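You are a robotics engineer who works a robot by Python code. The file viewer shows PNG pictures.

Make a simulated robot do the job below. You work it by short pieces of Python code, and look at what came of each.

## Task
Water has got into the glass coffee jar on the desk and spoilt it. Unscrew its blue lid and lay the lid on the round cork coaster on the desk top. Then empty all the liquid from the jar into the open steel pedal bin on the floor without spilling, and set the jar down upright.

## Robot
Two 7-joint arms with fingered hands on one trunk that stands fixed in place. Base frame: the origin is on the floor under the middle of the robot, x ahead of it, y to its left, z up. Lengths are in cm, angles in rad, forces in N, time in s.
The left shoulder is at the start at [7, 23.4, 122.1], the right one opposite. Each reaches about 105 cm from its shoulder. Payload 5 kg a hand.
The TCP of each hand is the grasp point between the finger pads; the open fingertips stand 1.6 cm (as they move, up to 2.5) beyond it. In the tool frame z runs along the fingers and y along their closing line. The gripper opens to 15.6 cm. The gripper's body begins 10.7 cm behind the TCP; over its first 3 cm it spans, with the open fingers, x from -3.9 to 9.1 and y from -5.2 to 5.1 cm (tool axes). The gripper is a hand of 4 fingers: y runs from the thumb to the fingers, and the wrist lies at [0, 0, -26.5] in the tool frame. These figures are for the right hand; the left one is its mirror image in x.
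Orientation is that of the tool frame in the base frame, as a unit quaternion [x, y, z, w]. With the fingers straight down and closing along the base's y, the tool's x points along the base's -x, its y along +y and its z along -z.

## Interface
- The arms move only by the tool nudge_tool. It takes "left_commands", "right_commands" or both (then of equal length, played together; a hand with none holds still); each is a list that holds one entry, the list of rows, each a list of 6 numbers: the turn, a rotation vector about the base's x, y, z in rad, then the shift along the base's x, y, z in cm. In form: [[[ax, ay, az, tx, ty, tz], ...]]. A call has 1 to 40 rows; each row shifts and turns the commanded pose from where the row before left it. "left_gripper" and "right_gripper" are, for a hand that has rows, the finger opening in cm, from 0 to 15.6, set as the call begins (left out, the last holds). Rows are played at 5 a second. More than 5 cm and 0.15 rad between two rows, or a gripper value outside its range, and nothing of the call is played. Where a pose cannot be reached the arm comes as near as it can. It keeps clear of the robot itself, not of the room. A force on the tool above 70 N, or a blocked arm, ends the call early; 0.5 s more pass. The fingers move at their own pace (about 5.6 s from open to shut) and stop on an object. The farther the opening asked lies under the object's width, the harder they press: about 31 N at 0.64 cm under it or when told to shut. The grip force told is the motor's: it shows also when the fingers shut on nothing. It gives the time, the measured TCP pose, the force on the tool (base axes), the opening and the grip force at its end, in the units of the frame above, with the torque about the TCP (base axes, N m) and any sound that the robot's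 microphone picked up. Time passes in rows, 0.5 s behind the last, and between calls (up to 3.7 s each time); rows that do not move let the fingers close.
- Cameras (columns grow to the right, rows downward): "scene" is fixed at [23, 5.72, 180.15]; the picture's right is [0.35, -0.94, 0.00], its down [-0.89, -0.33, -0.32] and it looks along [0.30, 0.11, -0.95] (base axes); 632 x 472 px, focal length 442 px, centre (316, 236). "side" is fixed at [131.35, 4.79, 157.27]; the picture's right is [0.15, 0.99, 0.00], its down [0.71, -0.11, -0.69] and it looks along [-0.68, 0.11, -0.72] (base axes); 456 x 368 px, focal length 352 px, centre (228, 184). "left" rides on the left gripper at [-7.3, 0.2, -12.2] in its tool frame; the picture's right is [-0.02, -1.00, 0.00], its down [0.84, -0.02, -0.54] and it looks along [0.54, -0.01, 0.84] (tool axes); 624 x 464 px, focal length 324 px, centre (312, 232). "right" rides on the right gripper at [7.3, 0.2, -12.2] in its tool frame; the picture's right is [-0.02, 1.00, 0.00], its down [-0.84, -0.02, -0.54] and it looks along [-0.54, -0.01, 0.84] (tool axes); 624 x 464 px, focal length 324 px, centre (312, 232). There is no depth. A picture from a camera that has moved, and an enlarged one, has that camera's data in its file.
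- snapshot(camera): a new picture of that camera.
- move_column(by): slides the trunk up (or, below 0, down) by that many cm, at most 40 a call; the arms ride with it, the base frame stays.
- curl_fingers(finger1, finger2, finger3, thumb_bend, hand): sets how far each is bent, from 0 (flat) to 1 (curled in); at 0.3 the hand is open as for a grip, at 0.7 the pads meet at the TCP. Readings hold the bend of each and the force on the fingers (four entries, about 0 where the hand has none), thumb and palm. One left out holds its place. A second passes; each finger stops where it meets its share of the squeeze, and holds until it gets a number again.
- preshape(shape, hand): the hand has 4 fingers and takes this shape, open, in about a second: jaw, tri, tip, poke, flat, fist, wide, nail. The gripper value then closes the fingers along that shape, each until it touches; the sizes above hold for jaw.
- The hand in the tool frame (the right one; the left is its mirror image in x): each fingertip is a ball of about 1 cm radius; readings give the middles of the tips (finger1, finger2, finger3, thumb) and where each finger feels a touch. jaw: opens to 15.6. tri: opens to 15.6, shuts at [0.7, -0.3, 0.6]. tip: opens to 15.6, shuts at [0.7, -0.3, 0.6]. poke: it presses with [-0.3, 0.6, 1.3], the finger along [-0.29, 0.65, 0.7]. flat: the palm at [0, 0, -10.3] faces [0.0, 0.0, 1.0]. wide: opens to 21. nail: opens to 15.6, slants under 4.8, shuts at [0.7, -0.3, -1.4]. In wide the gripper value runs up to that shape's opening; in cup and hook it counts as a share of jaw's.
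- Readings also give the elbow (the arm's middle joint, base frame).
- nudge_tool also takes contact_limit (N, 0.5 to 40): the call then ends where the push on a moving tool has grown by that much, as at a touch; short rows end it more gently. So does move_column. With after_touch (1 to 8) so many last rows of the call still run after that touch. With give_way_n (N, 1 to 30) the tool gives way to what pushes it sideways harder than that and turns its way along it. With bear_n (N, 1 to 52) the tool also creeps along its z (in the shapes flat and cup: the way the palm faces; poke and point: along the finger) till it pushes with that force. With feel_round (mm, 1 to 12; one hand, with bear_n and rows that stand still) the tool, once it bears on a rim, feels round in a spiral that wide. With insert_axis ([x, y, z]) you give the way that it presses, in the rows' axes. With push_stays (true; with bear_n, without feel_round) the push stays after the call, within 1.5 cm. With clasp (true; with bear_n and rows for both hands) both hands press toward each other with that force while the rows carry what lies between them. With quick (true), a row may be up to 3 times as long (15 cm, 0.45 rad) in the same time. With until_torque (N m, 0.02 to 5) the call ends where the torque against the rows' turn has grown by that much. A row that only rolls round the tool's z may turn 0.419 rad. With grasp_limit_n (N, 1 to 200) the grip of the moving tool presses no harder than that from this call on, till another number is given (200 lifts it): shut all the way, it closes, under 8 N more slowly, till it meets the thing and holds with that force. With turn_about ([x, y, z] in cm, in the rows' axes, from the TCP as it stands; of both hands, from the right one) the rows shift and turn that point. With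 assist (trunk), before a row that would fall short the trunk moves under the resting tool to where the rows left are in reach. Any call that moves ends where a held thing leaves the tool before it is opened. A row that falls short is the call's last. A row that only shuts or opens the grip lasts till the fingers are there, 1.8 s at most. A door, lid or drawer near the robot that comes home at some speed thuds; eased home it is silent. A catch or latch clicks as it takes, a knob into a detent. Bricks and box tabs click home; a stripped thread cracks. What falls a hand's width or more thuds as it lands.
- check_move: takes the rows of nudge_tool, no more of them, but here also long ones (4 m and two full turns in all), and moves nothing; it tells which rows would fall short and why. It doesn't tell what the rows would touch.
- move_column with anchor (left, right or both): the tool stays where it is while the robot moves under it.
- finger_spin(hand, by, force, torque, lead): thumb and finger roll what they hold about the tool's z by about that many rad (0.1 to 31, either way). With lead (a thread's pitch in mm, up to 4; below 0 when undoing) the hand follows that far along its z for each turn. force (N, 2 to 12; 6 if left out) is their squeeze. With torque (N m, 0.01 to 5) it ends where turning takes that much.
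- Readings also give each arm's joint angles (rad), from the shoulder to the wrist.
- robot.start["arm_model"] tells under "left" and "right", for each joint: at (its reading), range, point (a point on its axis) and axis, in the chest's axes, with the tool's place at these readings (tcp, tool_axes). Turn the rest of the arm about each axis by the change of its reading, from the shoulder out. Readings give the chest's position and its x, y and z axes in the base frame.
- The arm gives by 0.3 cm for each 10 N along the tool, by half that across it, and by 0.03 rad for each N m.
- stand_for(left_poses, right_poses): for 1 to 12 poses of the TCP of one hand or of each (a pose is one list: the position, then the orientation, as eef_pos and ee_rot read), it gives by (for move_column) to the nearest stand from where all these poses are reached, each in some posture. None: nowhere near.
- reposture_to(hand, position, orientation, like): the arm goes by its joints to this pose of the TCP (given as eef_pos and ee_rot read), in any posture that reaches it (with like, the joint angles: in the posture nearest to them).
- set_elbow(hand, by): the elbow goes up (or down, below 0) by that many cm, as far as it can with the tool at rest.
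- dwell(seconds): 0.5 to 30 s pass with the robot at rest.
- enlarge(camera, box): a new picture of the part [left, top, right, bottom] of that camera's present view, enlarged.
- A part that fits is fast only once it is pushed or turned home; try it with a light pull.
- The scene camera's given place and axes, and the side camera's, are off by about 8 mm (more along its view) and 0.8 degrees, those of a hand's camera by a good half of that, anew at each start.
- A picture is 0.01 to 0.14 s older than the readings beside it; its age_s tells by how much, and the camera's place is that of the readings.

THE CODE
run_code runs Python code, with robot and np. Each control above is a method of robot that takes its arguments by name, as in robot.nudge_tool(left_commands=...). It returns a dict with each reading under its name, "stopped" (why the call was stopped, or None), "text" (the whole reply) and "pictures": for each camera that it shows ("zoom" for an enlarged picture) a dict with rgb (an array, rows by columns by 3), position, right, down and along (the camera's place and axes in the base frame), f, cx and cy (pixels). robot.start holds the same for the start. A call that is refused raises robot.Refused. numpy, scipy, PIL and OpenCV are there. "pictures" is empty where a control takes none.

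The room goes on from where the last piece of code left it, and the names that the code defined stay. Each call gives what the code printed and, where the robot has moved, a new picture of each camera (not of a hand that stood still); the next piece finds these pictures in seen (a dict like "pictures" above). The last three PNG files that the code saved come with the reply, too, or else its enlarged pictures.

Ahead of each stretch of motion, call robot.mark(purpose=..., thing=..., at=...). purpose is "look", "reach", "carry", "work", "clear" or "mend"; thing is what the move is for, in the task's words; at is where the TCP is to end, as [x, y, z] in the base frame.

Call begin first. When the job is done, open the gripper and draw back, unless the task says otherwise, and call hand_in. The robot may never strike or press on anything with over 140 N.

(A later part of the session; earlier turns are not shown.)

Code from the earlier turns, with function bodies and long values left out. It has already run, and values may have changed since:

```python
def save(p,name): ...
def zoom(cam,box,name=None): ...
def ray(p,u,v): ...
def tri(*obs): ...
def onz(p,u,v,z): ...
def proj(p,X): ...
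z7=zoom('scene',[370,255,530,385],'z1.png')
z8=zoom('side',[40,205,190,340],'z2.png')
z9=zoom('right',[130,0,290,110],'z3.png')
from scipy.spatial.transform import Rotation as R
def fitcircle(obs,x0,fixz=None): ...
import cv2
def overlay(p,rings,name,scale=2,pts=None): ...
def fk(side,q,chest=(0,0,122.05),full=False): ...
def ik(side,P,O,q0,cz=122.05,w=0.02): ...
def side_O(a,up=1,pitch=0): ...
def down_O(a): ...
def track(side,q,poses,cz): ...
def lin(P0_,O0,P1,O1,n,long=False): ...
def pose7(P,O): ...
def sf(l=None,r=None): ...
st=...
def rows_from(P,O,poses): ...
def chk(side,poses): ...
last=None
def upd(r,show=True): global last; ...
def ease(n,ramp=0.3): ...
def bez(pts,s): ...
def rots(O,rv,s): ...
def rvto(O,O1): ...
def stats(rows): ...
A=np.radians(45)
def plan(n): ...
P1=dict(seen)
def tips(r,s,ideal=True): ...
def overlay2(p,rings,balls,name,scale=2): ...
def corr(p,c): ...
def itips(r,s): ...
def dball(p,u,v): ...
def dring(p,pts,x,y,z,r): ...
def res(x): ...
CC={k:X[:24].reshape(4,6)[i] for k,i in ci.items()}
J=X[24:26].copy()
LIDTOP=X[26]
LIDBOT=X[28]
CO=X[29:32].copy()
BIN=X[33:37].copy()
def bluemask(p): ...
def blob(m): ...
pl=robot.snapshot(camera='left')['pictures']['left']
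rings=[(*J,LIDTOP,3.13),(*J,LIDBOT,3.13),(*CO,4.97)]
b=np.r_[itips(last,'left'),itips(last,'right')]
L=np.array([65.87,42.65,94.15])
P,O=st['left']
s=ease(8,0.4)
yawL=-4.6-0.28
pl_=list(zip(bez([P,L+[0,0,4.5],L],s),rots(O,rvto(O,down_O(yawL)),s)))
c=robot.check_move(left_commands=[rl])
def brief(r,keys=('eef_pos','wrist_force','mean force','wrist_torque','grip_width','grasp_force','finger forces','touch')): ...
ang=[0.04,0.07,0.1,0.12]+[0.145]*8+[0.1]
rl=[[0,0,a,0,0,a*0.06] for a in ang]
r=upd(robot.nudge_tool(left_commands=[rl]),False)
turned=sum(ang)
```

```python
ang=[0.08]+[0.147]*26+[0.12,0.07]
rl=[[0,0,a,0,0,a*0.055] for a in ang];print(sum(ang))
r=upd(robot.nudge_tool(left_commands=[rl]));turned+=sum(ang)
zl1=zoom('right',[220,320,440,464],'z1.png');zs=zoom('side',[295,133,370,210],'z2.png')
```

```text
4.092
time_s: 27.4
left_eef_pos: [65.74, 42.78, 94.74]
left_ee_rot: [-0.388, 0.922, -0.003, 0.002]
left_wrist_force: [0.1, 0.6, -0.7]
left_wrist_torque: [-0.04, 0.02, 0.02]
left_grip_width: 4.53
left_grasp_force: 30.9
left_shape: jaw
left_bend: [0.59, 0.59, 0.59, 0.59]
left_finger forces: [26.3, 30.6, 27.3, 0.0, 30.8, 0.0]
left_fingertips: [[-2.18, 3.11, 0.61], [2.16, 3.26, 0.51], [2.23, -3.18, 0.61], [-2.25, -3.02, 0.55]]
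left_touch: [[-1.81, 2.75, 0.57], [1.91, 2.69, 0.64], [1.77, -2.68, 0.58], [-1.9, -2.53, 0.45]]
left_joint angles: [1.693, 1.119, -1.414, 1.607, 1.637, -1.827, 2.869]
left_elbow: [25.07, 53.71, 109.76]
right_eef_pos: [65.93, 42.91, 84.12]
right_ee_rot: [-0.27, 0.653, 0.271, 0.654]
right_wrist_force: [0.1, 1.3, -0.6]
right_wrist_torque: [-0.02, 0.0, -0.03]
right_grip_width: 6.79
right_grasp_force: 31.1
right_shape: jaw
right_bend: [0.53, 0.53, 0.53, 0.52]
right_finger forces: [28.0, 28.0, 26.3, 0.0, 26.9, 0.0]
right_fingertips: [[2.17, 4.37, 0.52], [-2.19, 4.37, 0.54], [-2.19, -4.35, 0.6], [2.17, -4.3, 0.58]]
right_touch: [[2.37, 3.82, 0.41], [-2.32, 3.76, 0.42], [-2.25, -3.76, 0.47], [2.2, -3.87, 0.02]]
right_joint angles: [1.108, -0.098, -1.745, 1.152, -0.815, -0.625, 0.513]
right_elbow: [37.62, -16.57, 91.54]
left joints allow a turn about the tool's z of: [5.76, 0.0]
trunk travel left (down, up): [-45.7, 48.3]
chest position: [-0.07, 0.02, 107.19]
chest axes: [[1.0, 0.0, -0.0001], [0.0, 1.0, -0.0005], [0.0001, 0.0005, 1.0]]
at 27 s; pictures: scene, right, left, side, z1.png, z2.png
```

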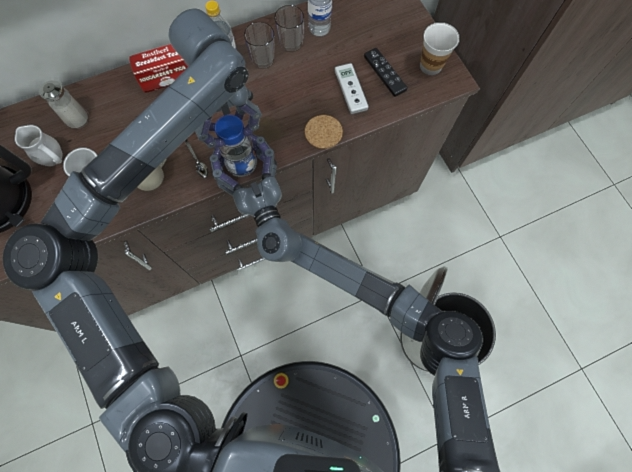

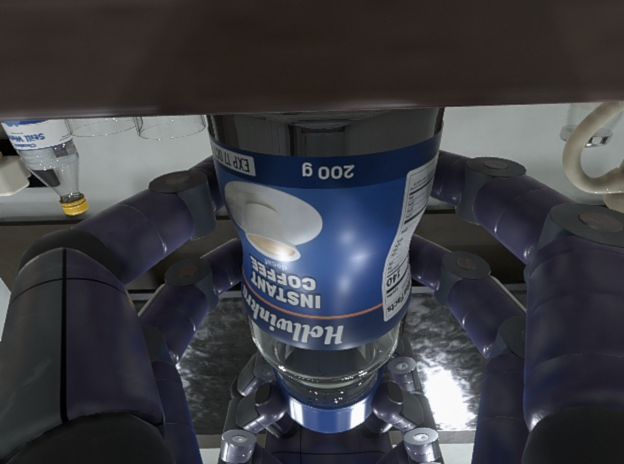

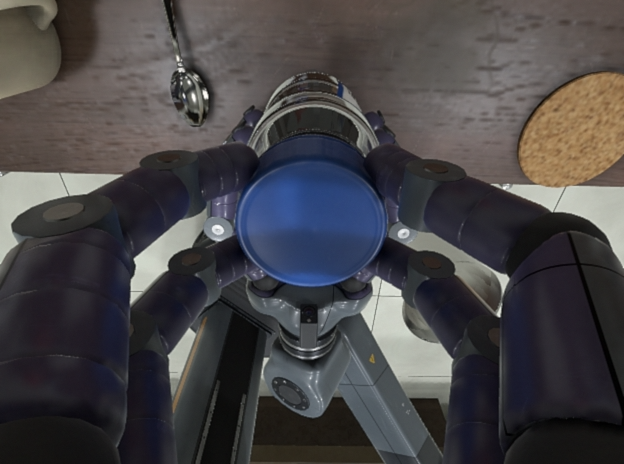

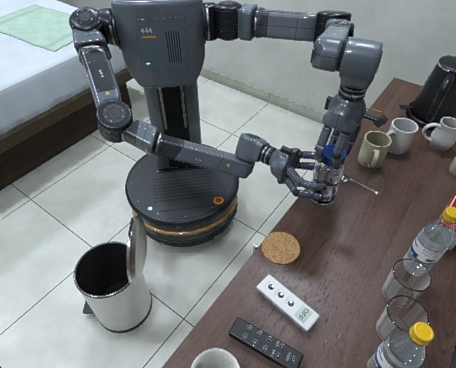

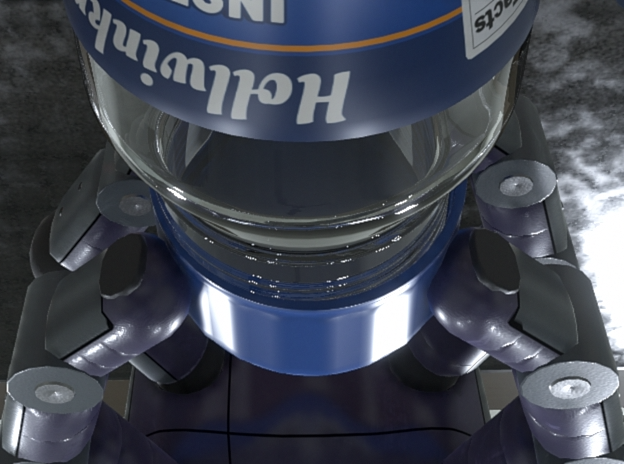

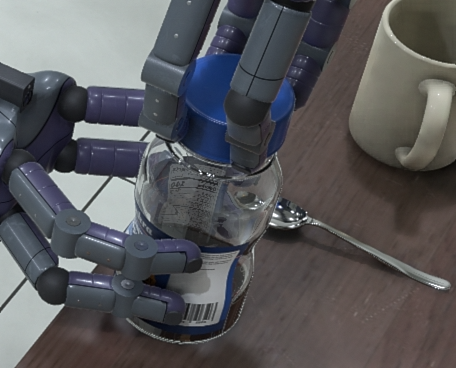

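```python
T=np.array([CO[0],CO[1],CO[2]+1.8])
robot.mark(purpose='carry',thing='blue lid',at=[float(x) for x in T])
r=upd(robot.nudge_tool(left_commands=[[[0,0,0,0,0,z] for z in (0.25,0.35,0.5,0.5,0.5,0.5)]],contact_limit=6),False);brief(r)
if r['stopped'] is None and abs(r['left_wrist_force'][2])<2.5 and st['right'][0][2]<84.5:
    P,O=st['left'];s=ease(15,0.35);T1=T+[0,0,1.6]
    pl_=list(zip(bez([P,P+[3,-3,5],T1+[0,0,20],T1],s),rots(O,rvto(O,down_O(0.1)),s)))
    print(np.round([p for p,o in pl_],1))
    rl=rows_from(P,O,pl_);print(stats(rl))
    c=robot.check_move(left_commands=[rl]);print(c['text'])
    if c['text'].startswith('every row is in reach'):
        r=upd(robot.nudge_tool(left_commands=[rl]))
```

```text
t 29.8 stopped None
  left {'eef_pos': [65.78, 42.75, 97.15], 'wrist_force': [0.1, 0.3, -0.5], 'wrist_torque': [0.02, -0.04, 0.03], 'grip_width': 4.53, 'grasp_force': 31.5, 'finger forces': [26.4, 30.7, 27.4, 0.0, 30.6, 0.1], 'touch': [[-1.84, 2.72, 0.64], [1.93, 2.72, 0.57], [1.7, -2.72, 0.65], [-1.98, -2.5, 0.54]]}
  right {'eef_pos': [65.95, 42.89, 84.13], 'wrist_force': [-1.4, 1.2, 0.3], 'wrist_torque': [-0.02, -0.02, 0.0], 'grip_width': 6.79, 'grasp_force': 31.2, 'finger forces': [28.0, 27.7, 27.1, 0.1, 27.4, 0.1], 'touch': [[2.27, 3.84, 0.47], [-2.29, 3.71, 0.42], [-2.3, -3.65, 0.4], [2.3, -3.89, 0.04]]}
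[[66.  42.5 97.5]
 [66.8 41.8 98.3]
 [68.1 40.4 99.2]
 [70.  38.5 99.8]
 [72.1 36.3 99.9]
 [74.2 34.1 99.4]
 [76.3 32.  98.2]
 [78.1 30.2 96.5]
 [79.6 28.7 94.2]
 [80.7 27.5 91.6]
 [81.4 26.8 88.7]
 [81.8 26.4 86. ]
 [82.  26.2 83.9]
 [82.  26.2 82.6]
 [82.  26.2 82.1]]
(15, np.float64(0.062), np.float64(3.12))
every row is in reach
left fingertips at the last pose, as now bent (base frame): [[83.9, 29.5, 81.5], [79.5, 29.1, 81.4], [80.2, 22.7, 81.4], [84.5, 23.4, 81.5]]
time_s: 33.3
left_eef_pos: [82.13, 26.09, 81.98]
left_ee_rot: [-0.053, 0.999, 0.003, -0.001]
left_wrist_force: [0.1, -0.3, 0.2]
left_wrist_torque: [0.01, 0.02, -0.01]
left_grip_width: 4.53
left_grasp_force: 30.9
left_shape: jaw
left_bend: [0.59, 0.59, 0.59, 0.59]
left_finger forces: [27.0, 32.2, 28.7, 0.0, 31.3, 0.1]
left_fingertips: [[-2.18, 3.11, 0.61], [2.16, 3.26, 0.51], [2.23, -3.18, 0.61], [-2.25, -3.02, 0.55]]
left_touch: [[-1.8, 2.7, 0.65], [1.83, 2.76, 0.62], [1.84, -2.71, 0.57], [-1.93, -2.47, 0.46]]
left_joint angles: [1.569, 0.461, -1.529, 0.929, 1.541, -1.607, 2.145]
left_elbow: [39.87, 36.3, 107.24]
right_eef_pos: [65.98, 42.86, 84.13]
right_ee_rot: [-0.271, 0.651, 0.272, 0.655]
right_wrist_force: [0.8, -0.4, -0.4]
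right_wrist_torque: [-0.02, -0.03, -0.01]
right_grip_width: 6.79
right_grasp_force: 31.1
right_shape: jaw
right_bend: [0.53, 0.53, 0.53, 0.52]
right_finger forces: [27.8, 27.3, 27.3, 0.0, 27.6, 0.0]
right_fingertips: [[2.17, 4.37, 0.52], [-2.19, 4.37, 0.54], [-2.19, -4.35, 0.6], [2.17, -4.3, 0.58]]
right_touch: [[2.26, 3.8, 0.41], [-2.27, 3.75, 0.37], [-2.3, -3.72, 0.39], [2.32, -3.92, -0.07]]
right_joint angles: [1.115, -0.098, -1.751, 1.154, -0.81, -0.627, 0.515]
right_elbow: [37.91, -16.99, 91.54]
left joints allow a turn about the tool's z of: [5.061, -0.873]
trunk travel left (down, up): [-45.7, 48.3]
chest position: [-0.05, -0.02, 107.14]
chest axes: [[1.0, -0.0001, -0.0003], [0.0001, 1.0, -0.0001], [0.0003, 0.0001, 1.0]]
at 33 s; pictures: scene, right, left, side
```

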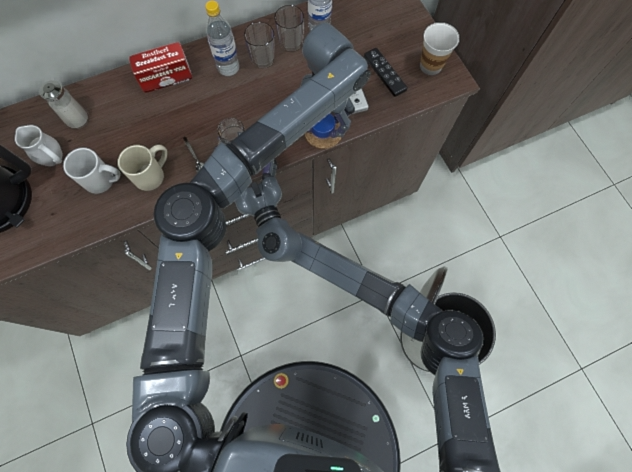

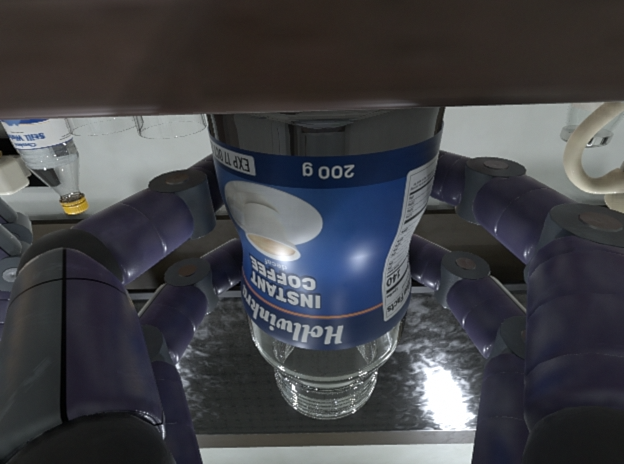

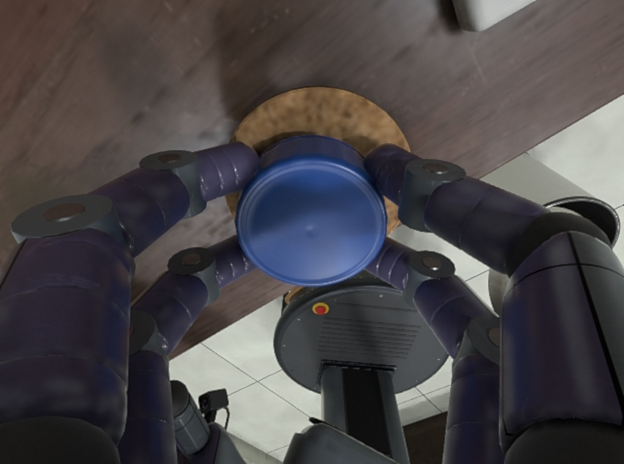

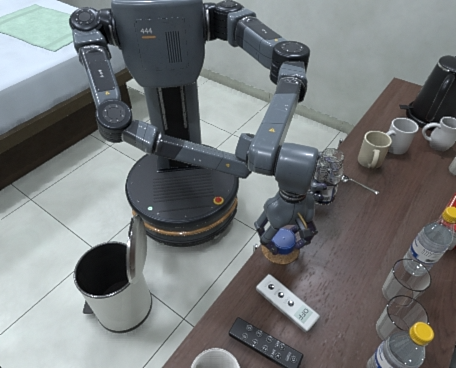

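```python
pl=corr(seen['left'],CC['left'])
cc,e=fitcircle([(pl,[(320,87),(226,195),(410,150),(240,122),(390,118),(275,96),(360,95)])],[82,26,78.6,5],78.6);print(cc,e)
d=np.clip(cc[:2]-st['left'][0][:2],-0.5,0.5);print(d)
rl=[[0,0,0,d[0]/2,d[1]/2,-0.45]]*2+[[0,0,0,0,0,-0.2]]*7
r=upd(robot.nudge_tool(left_commands=[rl],contact_limit=3),False);brief(r)
if r['stopped'] is not None and st['left'][0][2]<80.9:
    robot.mark(purpose='clear',thing='blue lid',at=[float(st['left'][0][0]),float(st['left'][0][1]),104.0])
    r=upd(robot.nudge_tool(left_commands=[[[0]*6]],left_gripper=7.5),False);brief(r)
```

```text
[82.36 26.05 78.6   4.8 ] 0.03
[ 0.23 -0.04]
t 35.4 stopped stopped in row 8 (left hand): the force on the tool changed by as much as was asked; the commanded pose now lies on the row's line, as far along as the tool got
  left {'eef_pos': [82.38, 26.11, 80.47], 'wrist_force': [0.5, 0.1, 0.6], 'wrist_torque': [-0.08, 0.02, 0.02], 'grip_width': 4.53, 'grasp_force': 30.7, 'finger forces': [27.0, 32.5, 28.8, 0.0, 31.3, 0.0], 'touch': [[-1.81, 2.72, 0.56], [1.88, 2.69, 0.64], [1.81, -2.77, 0.58], [-1.85, -2.49, 0.47]]}
  right {'eef_pos': [65.98, 42.86, 84.13], 'wrist_force': [1.9, 0.1, -0.6], 'wrist_torque': [-0.05, -0.03, -0.01], 'grip_width': 6.79, 'grasp_force': 31.0, 'finger forces': [27.6, 27.0, 27.5, 0.0, 27.7, 0.0], 'touch': [[2.3, 3.84, 0.4], [-2.23, 3.71, 0.43], [-2.25, -3.71, 0.34], [2.35, -3.92, -0.11]]}
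t 36.6 stopped None
  left {'eef_pos': [82.24, 26.02, 80.39], 'wrist_force': [0.9, 0.4, -0.2], 'mean force': [0.09, 0.11, 1.07], 'wrist_torque': [-0.02, -0.01, -0.01], 'grip_width': 7.51, 'grasp_force': 0.1, 'finger forces': [0.0, 0.0, 0.0, 0.0, 0.0, 0.1]}
  right {'eef_pos': [65.98, 42.86, 84.13], 'wrist_force': [0.6, -0.5, -0.8], 'mean force': [0.45, -0.04, 0.11], 'wrist_torque': [-0.06, -0.05, 0.01], 'grip_width': 6.79, 'grasp_force': 31.3, 'finger forces': [27.7, 27.0, 27.5, 0.1, 27.7, 0.1], 'touch': [[2.31, 3.81, 0.39], [-2.32, 3.64, 0.36], [-2.27, -3.71, 0.43], [2.27, -3.98, 0.04]]}
at 37 s; pictures: scene, left, side
```

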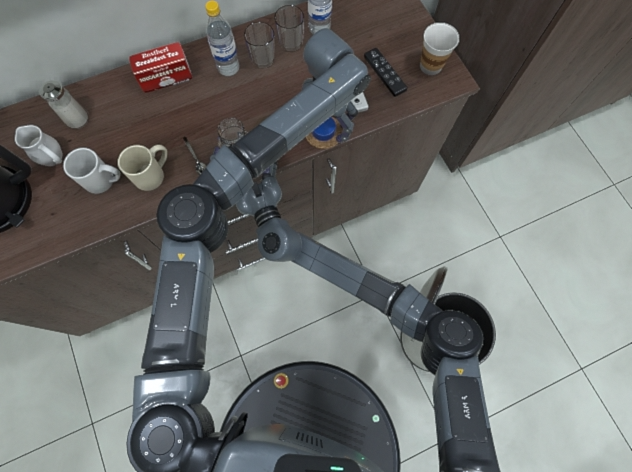

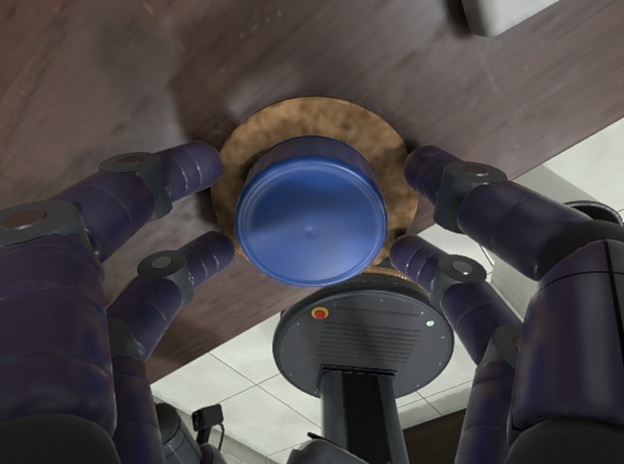

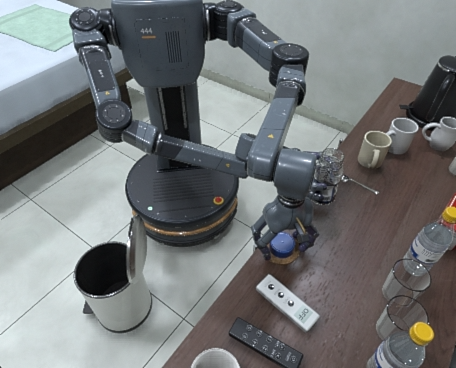

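```python
E=np.array([62.,58.,104.])
robot.mark(purpose='clear',thing='blue lid',at=[float(x) for x in E])
P,O=st['left'];s=ease(17,0.3)
OE=R.from_rotvec(0.2*np.array([np.sin(0.56),-np.cos(0.56),0])).as_matrix()@down_O(0.1)
pl_=list(zip(bez([P,P+[0,0,22],P+[-2,4,24],E],s),rots(O,rvto(O,OE),s**2)))
print(np.round([p for p,o in pl_],1),OE[:,2])
rl=rows_from(P,O,pl_);print(stats(rl))
c=robot.check_move(left_commands=[rl]);print(c['text'])
if c['text'].startswith('every row is in reach'):
    r=upd(robot.nudge_tool(left_commands=[rl]),False);brief(r)
from scipy.interpolate import CubicSpline
def spl(pts,s):
    pts=np.array(pts,float);d=np.r_[0,np.cumsum(np.linalg.norm(np.diff(pts,axis=0),axis=1))]
    cs=CubicSpline(d,pts,bc_type='natural');T=np.linspace(0,d[-1],801);C=cs(T);L_=np.r_[0,np.cumsum(np.linalg.norm(np.diff(C,axis=0),axis=1))]
    return [cs(np.interp(x*L_[-1],L_,T)) for x in s]
G0,OG0=st['right'][0].copy(),st['right'][1].copy()
YB=np.radians(-10);fw=np.array([np.cos(YB),np.sin(YB),0]);tp=np.array([-np.sin(YB),np.cos(YB),0])
HL,RL=10.4,2.7
def jarO(yaw,th):
    O=side_O(yaw,-1);return R.from_rotvec(-th*O[:,2]).as_matrix()@O
def pourpose(th):
    back=np.interp(np.degrees(th),[100,140],[2.5,0.5])
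    lip=np.array([BIN[0],BIN[1],0])-back*tp
    p=lip-(HL*np.sin(th)+RL*np.cos(th))*tp
    p[2]=np.interp(np.degrees(th),[35,60,80,110,150],[53,50,48.5,48.5,50])
    return p,jarO(YB,th)
TH0=np.radians(35)
s=ease(40,0.2);PB=pourpose(TH0)[0]
way=[G0,G0+[-0.6,-0.6,2.0],G0+[-3,-7,4.3],[66,8,87],[65,-22,81],[59,-38,70],PB]
ps=spl(way,s)
sm=lambda x:np.clip(x,0,1)**2*(3-2*np.clip(x,0,1))
carry=[(p,jarO(A+(YB-A)*sm(x/0.85),TH0*sm((x-0.78)/0.22))) for p,x in zip(ps,s)]
rr=rows_from(*st['right'],carry);print(stats(rr))
tr=track('right',np.array(last['right_joint angles']),carry+[pourpose(np.radians(t)) for t in (60,90,120,150)],107.15)
for (q,e),i in zip(tr,range(99)):
    if i%3==0 or i>=39:
        p,o,pp=fk('right',q,(0,0,107.15),True);print(i,p.round(1),q.round(2),round(e,2),'elbow',pp[3].round(0),'wrist',pp[5].round(0))
print(robot.check_move(right_commands=[rr])['text'])
print(chk('right',carry[3::4]+[pourpose(np.radians(t)) for t in (60,90,120,150)]))
```

```text
[[ 82.2  26.   81. ]
 [ 82.2  26.   82.8]
 [ 82.2  26.1  85.7]
 [ 82.   26.4  89.2]
 [ 81.7  27.   93.1]
 [ 80.9  28.3  96.9]
 [ 79.5  30.7  99.9]
 [ 77.6  33.7 101.8]
 [ 75.5  37.  102.9]
 [ 73.4  40.4 103.5]
 [ 71.2  43.8 103.8]
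 [ 69.   47.2 104. ]
 [ 66.8  50.6 104. ]
 [ 64.9  53.6 104. ]
 [ 63.3  56.  104. ]
 [ 62.3  57.5 104. ]
 [ 62.   58.  104. ]] [ 0.16832361  0.10553041 -0.98006658]
(17, np.float64(0.023), np.float64(4.07))
every row is in reach
left fingertips at the last pose, as now bent (base frame): [[63.8, 63.0, 104.3], [59.5, 62.6, 103.5], [60.5, 53.3, 102.7], [64.8, 53.7, 103.5]]
t 40.3 stopped None
  left {'eef_pos': [62.1, 58.05, 104.18], 'wrist_force': [0.4, 0.1, 0.2], 'wrist_torque': [-0.02, -0.02, -0.01], 'grip_width': 7.51, 'grasp_force': 0.1, 'finger forces': [0.0, 0.1, 0.1, 0.0, 0.0, 0.0]}
  right {'eef_pos': [65.97, 42.86, 84.13], 'wrist_force': [0.9, -1.4, -0.7], 'wrist_torque': [-0.02, -0.05, 0.02], 'grip_width': 6.79, 'grasp_force': 31.3, 'finger forces': [27.5, 26.7, 27.7, 0.0, 27.9, 0.0], 'touch': [[2.33, 3.74, 0.36], [-2.24, 3.66, 0.31], [-2.23, -3.7, 0.42], [2.32, -3.9, -0.01]]}
(40, np.float64(0.116), np.float64(3.17))
0 [65.9 42.8 84.4] [ 1.12 -0.09 -1.75  1.17 -0.79 -0.63  0.49] 0.0 elbow [ 38. -17.  91.] wrist [47. 24. 84.]
3 [64.5 40.5 87.6] [ 1.15 -0.01 -1.74  1.35 -0.68 -0.69  0.38] 0.0 elbow [ 39. -20.  92.] wrist [46. 22. 88.]
6 [62.4 32.6 88.6] [ 1.16  0.21 -1.75  1.64 -0.65 -0.81  0.3 ] 0.0 elbow [ 39. -27.  93.] wrist [43. 15. 89.]
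9 [62.6 23.1 88.4] [ 1.14  0.42 -1.75  1.84 -0.67 -0.89  0.29] 0.0 elbow [ 37. -35.  93.] wrist [41.  7. 88.]
12 [64.7 13.8 87.7] [ 1.12  0.61 -1.75  1.94 -0.71 -0.94  0.31] 0.0 elbow [ 34. -41.  93.] wrist [42.  1. 88.]
15 [66.5  4.6 86.6] [ 1.09  0.77 -1.75  2.   -0.74 -1.    0.35] 0.0 elbow [ 31. -46.  94.] wrist [42. -5. 87.]
18 [67.1 -4.8 85.3] [ 1.06  0.93 -1.75  2.06 -0.78 -1.06  0.4 ] 0.0 elbow [ 27. -50.  95.] wrist [ 41. -11.  85.]
21 [ 66.4 -14.1  83.4] [ 1.02  1.09 -1.76  2.09 -0.83 -1.12  0.48] 0.0 elbow [ 23. -53.  97.] wrist [ 40. -16.  83.]
24 [ 64.8 -23.   80.6] [ 0.97  1.23 -1.79  2.09 -0.89 -1.17  0.59] 0.0 elbow [ 19. -55.  98.] wrist [ 38. -22.  81.]
27 [ 62.3 -31.2  76.5] [ 0.91  1.34 -1.83  2.04 -0.98 -1.2   0.74] 0.0 elbow [ 15. -57. 100.] wrist [ 36. -28.  76.]
30 [ 59.2 -37.8  70.4] [ 0.84  1.37 -1.89  1.91 -1.08 -1.25  0.87] 0.0 elbow [ 14. -57. 100.] wrist [ 33. -33.  70.]
33 [ 55.9 -41.   62.3] [ 0.76  1.28 -1.96  1.71 -1.15 -1.34  0.72] 0.0 elbow [ 15. -56.  97.] wrist [ 30. -36.  62.]
36 [ 53.4 -42.   55.6] [ 0.68  1.15 -2.01  1.52 -1.15 -1.42  0.62] 0.0 elbow [ 17. -54.  93.] wrist [ 27. -37.  56.]
39 [ 52.5 -42.3  53. ] [ 0.65  1.1  -2.02  1.44 -1.14 -1.45  0.63] 0.0 elbow [ 17. -53.  91.] wrist [ 26. -38.  53.]
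40 [ 52.1 -44.4  50. ] [ 0.63  1.04 -2.05  1.31 -1.12 -1.46  0.29] 0.0 elbow [ 18. -52.  90.] wrist [ 26. -40.  50.]
41 [ 52.1 -44.5  48.5] [ 0.63  0.99 -2.1   1.25 -1.09 -1.48 -0.21] 0.0 elbow [ 18. -51.  89.] wrist [ 26. -40.  48.]
42 [ 52.7 -40.8  48.9] [ 0.67  0.95 -2.13  1.3  -1.05 -1.51 -0.8 ] 0.0 elbow [ 20. -50.  88.] wrist [ 27. -36.  49.]
43 [ 53.7 -35.1  50. ] [ 0.72  0.89 -2.16  1.37 -0.99 -1.55 -1.42] 0.0 elbow [ 22. -49.  88.] wrist [ 28. -30.  50.]
every row is in reach
right fingertips at the last pose, as now bent (base frame): [[53.5, -40.2, 48.7], [53.9, -37.7, 52.3], [52.8, -44.7, 57.3], [52.3, -47.1, 53.7]]
every row is in reach
right fingertips at the last pose, as now bent (base frame): [[53.6, -40.0, 49.8], [53.8, -37.8, 46.0], [55.2, -30.5, 50.3], [54.9, -32.6, 54.1]]
at 40 s; pictures: scene, left, side
```

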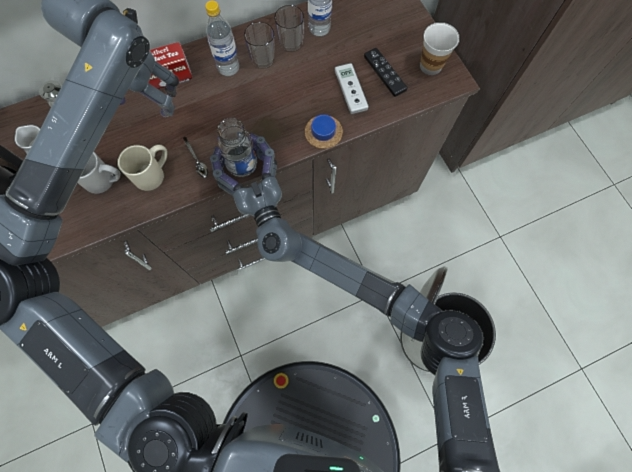

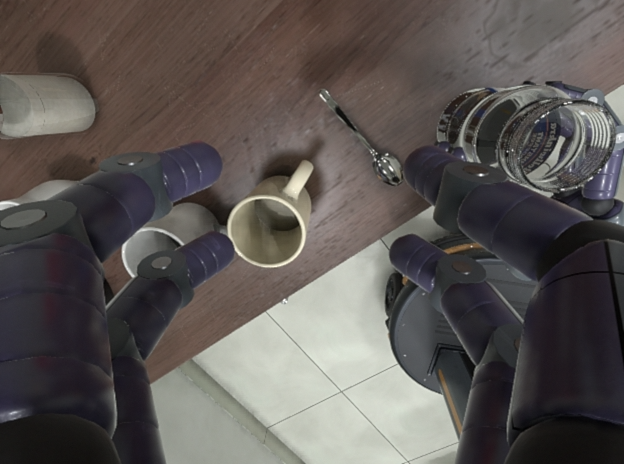

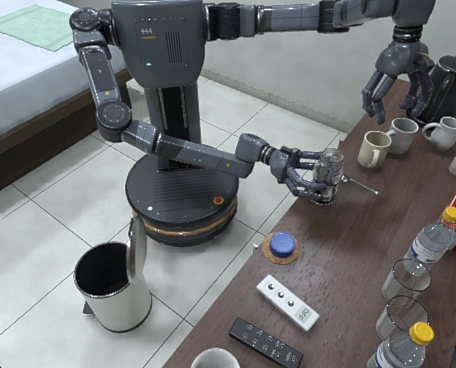

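```python
print('bin lid tab',tri((corr(z7,CC['scene']),268,145),(corr(z8,CC['side']),272,62),(corr(z9,CC['right']),428,130),(corr(P1['left'],CC['left']),237,337)))
print('bin lid +x edge',tri((corr(z7,CC['scene']),297,42),(corr(z8,CC['side']),277,214),(corr(z9,CC['right']),455,379)))
za=zoom('left',[420,60,624,215]);zb=zoom('side',[298,145,360,208]);zc=zoom('scene',[203,112,273,180])
rings=[(*J,94.4,2.75),(*J,82,3.6)]
overlay2(corr(za,CC['left']),rings,[],'z1.png');overlay2(corr(zb,CC['side']),rings,[],'z2.png');overlay2(corr(zc,CC['scene']),rings,[],'z3.png')
```

```text
bin lid tab (array([ 55.76391214, -17.26332005,  60.8664715 ]), [0.09548550138949322, 0.2983209212283567, 0.2724159278092583, 0.3286106719987409])
bin lid +x edge (array([ 68.80381238, -19.53496812,  46.61504166]), [0.4790338865113149, 0.765882645355238, 0.555610571234294])
at 40 s; pictures: z1.png, z2.png, z3.png
```

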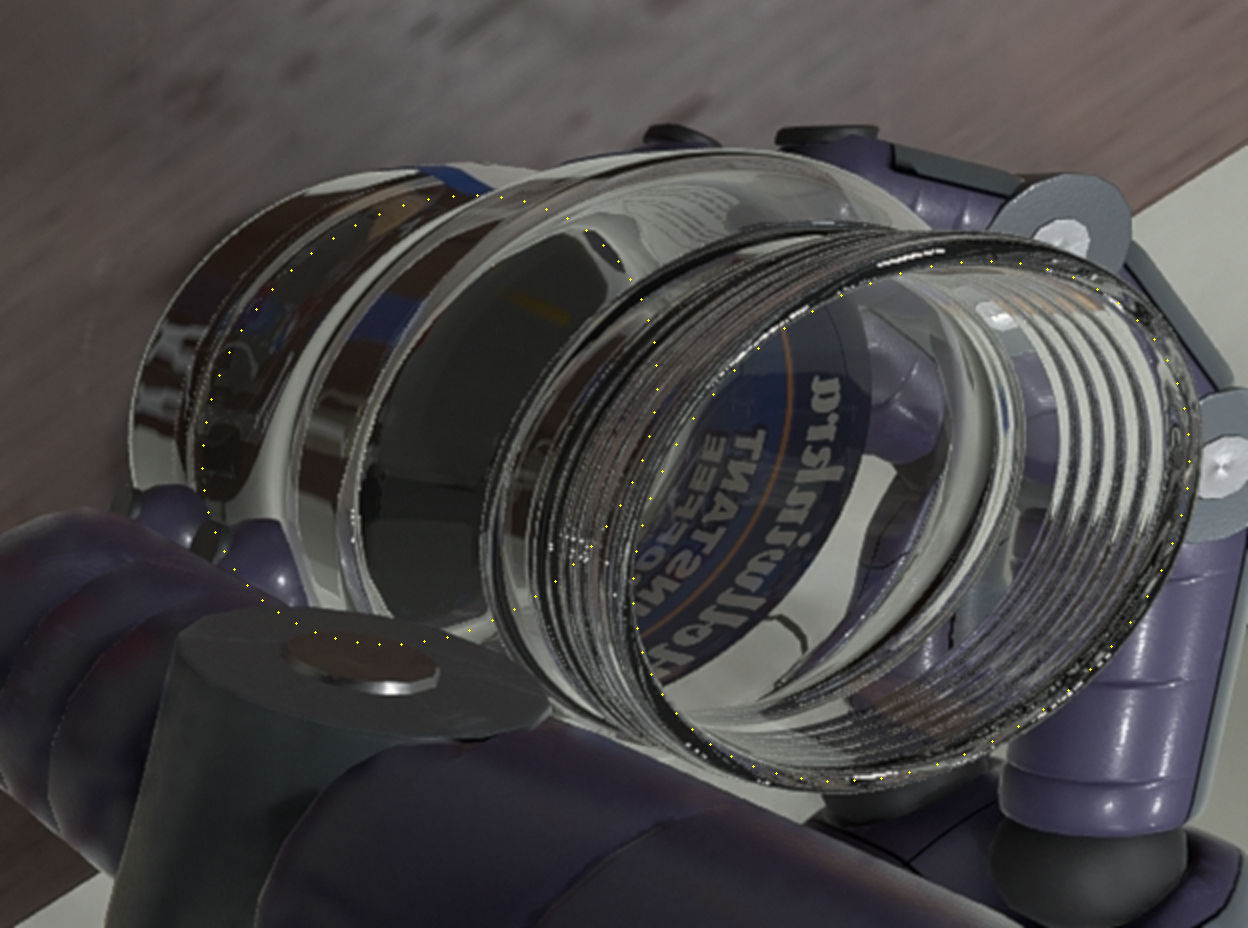

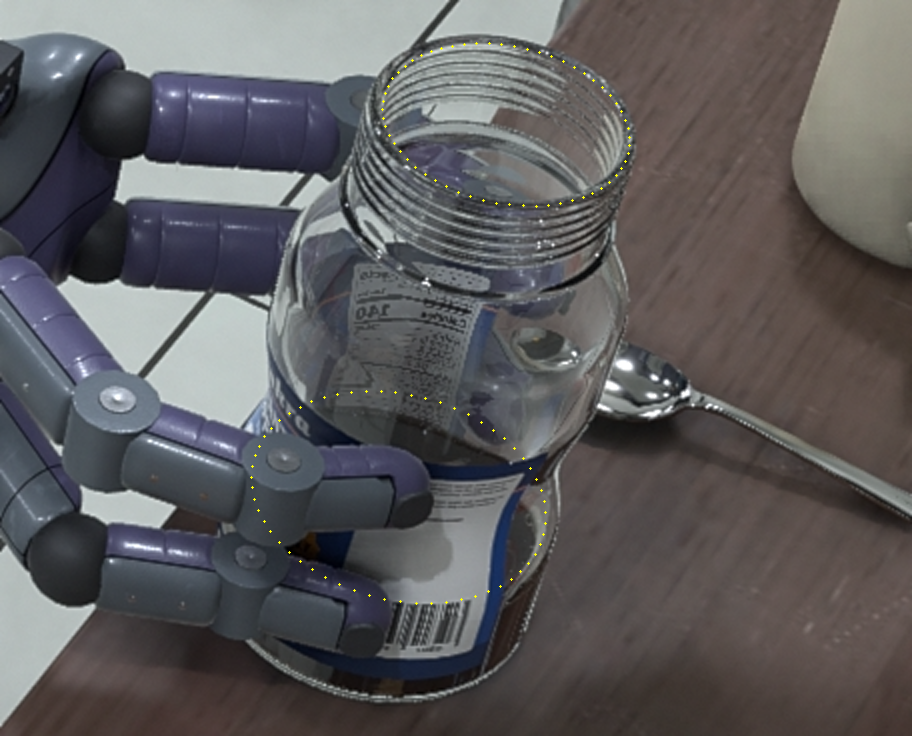

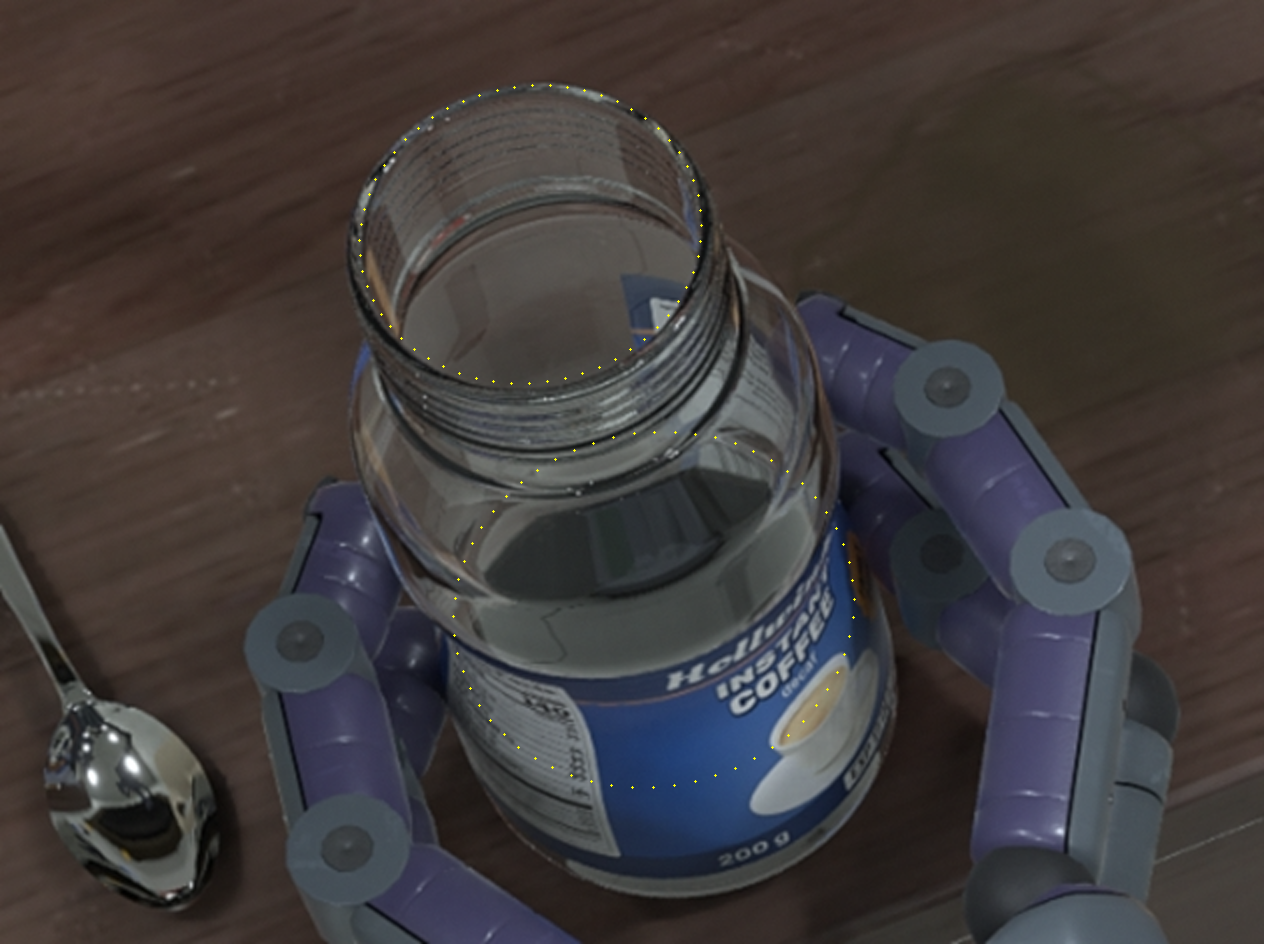

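```python
HL,RL=10.3,2.85
PB=pourpose(TH0)[0]
robot.mark(purpose='carry',thing='glass coffee jar',at=[float(x) for x in PB])
s=ease(38,0.22);way[-1]=PB;way[0]=st['right'][0]
ps=spl(way,s)
carry=[(p,jarO(A+(YB-A)*sm(x/0.85),TH0*sm((x-0.78)/0.22))) for p,x in zip(ps,s)]
rr=rows_from(*st['right'],carry)+[[0]*6]*2;print(stats(rr))
r=upd(robot.nudge_tool(right_commands=[rr]))
```

```text
(40, np.float64(0.122), np.float64(3.4))
time_s: 48.4
left_eef_pos: [62.02, 57.94, 104.1]
left_ee_rot: [-0.05, 0.994, 0.046, 0.088]
left_wrist_force: [-0.3, 0.5, 0.9]
left_mean force: [-0.27, 0.16, 0.34]
left_wrist_torque: [-0.03, 0.0, -0.02]
left_grip_width: 7.51
left_grasp_force: 0.1
left_shape: jaw
left_bend: [0.51, 0.51, 0.51, 0.51]
left_finger forces: [0.0, 0.0, 0.0, 0.0, 0.0, 0.0]
left_fingertips: [[-2.21, 4.74, 0.63], [2.17, 4.71, 0.56], [2.2, -4.75, 0.55], [-2.1, -4.7, 0.67]]
left_joint angles: [1.861, 1.316, -1.417, 1.58, 1.503, -1.861, 1.904]
left_elbow: [18.24, 56.75, 111.0]
right_eef_pos: [52.49, -42.47, 53.09]
right_ee_rot: [-0.151, 0.692, -0.269, 0.653]
right_wrist_force: [0.1, -0.3, -4.6]
right_mean force: [0.12, -0.24, -4.65]
right_wrist_torque: [0.05, -0.05, 0.02]
right_grip_width: 6.77
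right_grasp_force: 30.8
right_shape: jaw
right_bend: [0.53, 0.53, 0.53, 0.52]
right_finger forces: [28.0, 28.3, 25.8, 0.0, 25.9, 0.0]
right_fingertips: [[2.23, 4.42, 0.57], [-2.19, 4.37, 0.54], [-2.2, -4.29, 0.46], [2.08, -4.3, 0.65]]
right_touch: [[2.31, 3.82, 0.41], [-2.33, 3.69, 0.39], [-2.3, -3.69, 0.4], [2.17, -3.9, -0.01]]
right_joint angles: [0.628, 1.1, -1.993, 1.435, -1.15, -1.44, 0.637]
right_elbow: [16.86, -53.4, 91.19]
right joints allow a turn about the tool's z of: [2.269, -3.665]
trunk travel left (down, up): [-45.7, 48.3]
chest position: [0.1, -0.1, 107.26]
chest axes: [[1.0, 0.0, -0.0005], [0.0, 1.0, 0.0002], [0.0005, -0.0002, 1.0]]
at 48 s; pictures: scene, right, side
```

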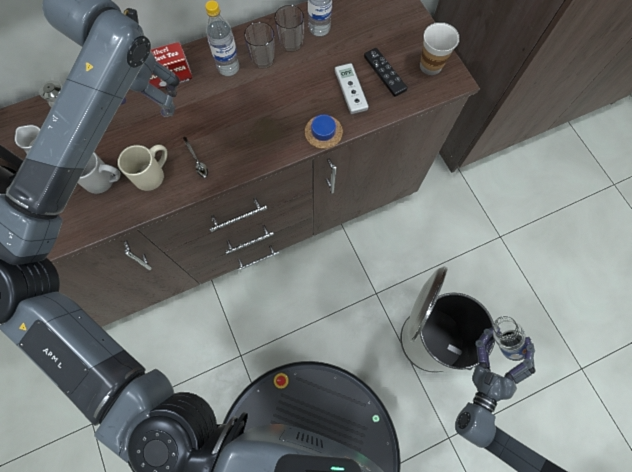

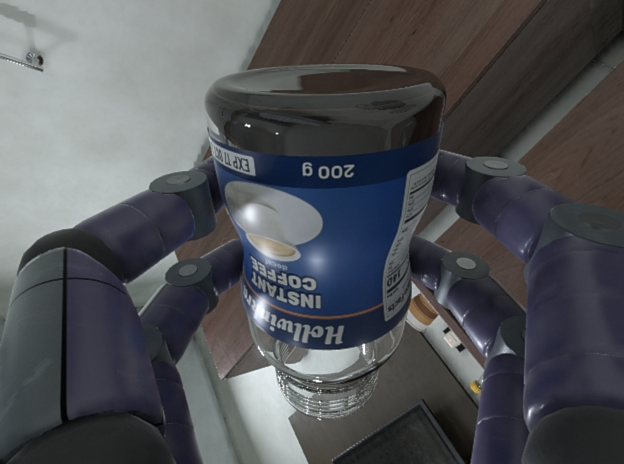

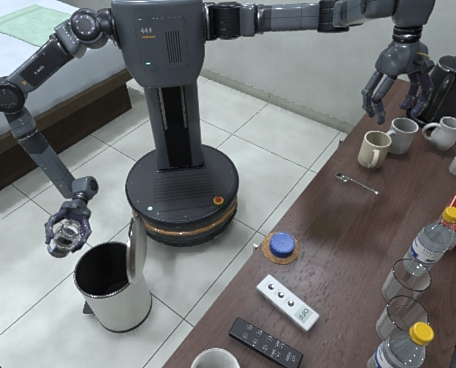

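```python
def mouth():
    P,O=st['right'];t=np.linspace(0,2*np.pi,13)[:-1]
    return P-HL*O[:,0]-0.15*O[:,2]+RL*(np.outer(np.cos(t),O[:,1])+np.outer(np.sin(t),O[:,2]))
m=mouth();print('lip',m[0])
za=zoom('scene',[390,260,560,400]);zb=zoom('side',[25,185,185,340])
pts=np.r_[m,itips(last,'right'),[[m[0][0],m[0][1],BIN[2]]]]
rings=[tuple(BIN),(BIN[0],BIN[1],0,12.5)]
overlay(corr(za,CC['scene']),rings,'z1.png',2,pts);overlay(corr(zb,CC['side']),rings,'z2.png',3,pts)
```

```text
lip [ 53.79807749 -34.36737539  59.93626962]
at 48 s; pictures: z1.png, z2.png
```

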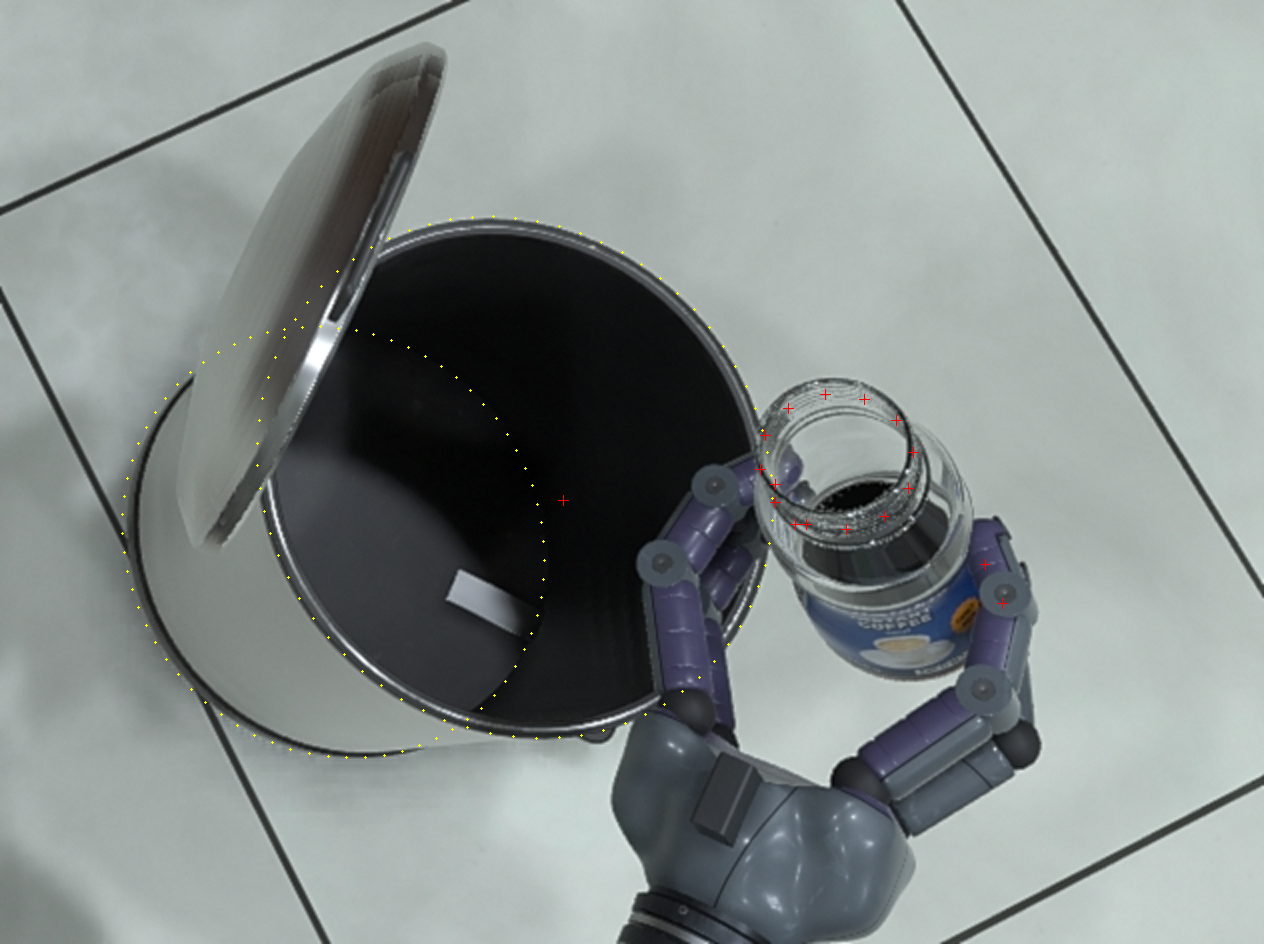

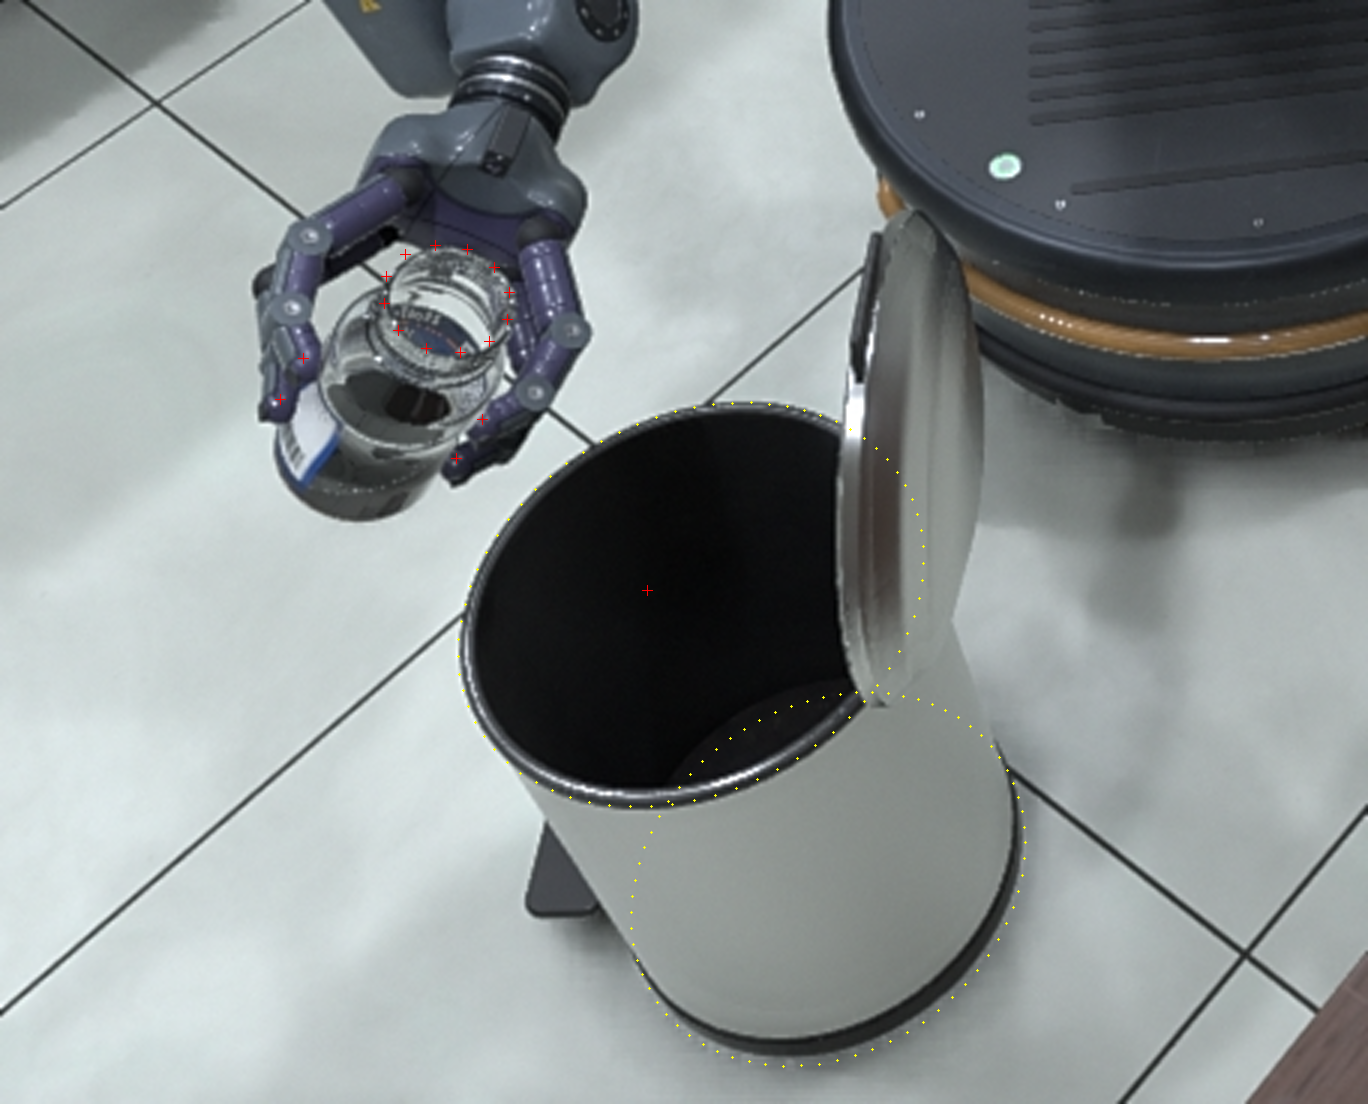

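```python
def pp(th):
    p,o=pourpose(np.radians(th));return p+np.array([-0.3,0,-0.7])*np.clip((th-35)/35,0,1),o
robot.mark(purpose='work',thing='liquid from the jar into the pedal bin',at=[float(x) for x in pp(145)[0]])
ths=[37,41,46,51,56,61,65,68.5,71.5]+list(np.arange(74,98.1,1.5))
rr=rows_from(*st['right'],[pp(t) for t in ths]);print(stats(rr))
r=upd(robot.nudge_tool(right_commands=[rr]),False);brief(r);print('lip',mouth()[0])
za=zoom('scene',[390,260,560,400],'z1.png');zb=zoom('side',[25,185,185,340],'z2.png')
```

```text
(26, np.float64(0.087), np.float64(0.85))
t 54.1 stopped None
  left {'eef_pos': [62.01, 57.94, 104.1], 'wrist_force': [-0.5, 0.2, 0.8], 'wrist_torque': [0.01, 0.0, -0.01], 'grip_width': 7.51, 'grasp_force': 0.0, 'finger forces': [0.0, 0.0, 0.0, 0.1, 0.0, 0.1]}
  right {'eef_pos': [51.83, -43.83, 47.81], 'wrist_force': [0.4, -0.5, -5.0], 'wrist_torque': [-0.06, 0.0, 0.0], 'grip_width': 6.74, 'grasp_force': 31.1, 'finger forces': [32.3, 31.4, 27.5, 0.0, 31.7, 0.1], 'touch': [[2.3, 3.77, 0.38], [-2.34, 3.8, 0.48], [-2.32, -3.55, 0.38], [2.32, -3.82, 0.07]]}
lip [ 53.34333221 -34.15787746  43.52107576]
at 54 s; pictures: scene, right, side, z1.png, z2.png
```

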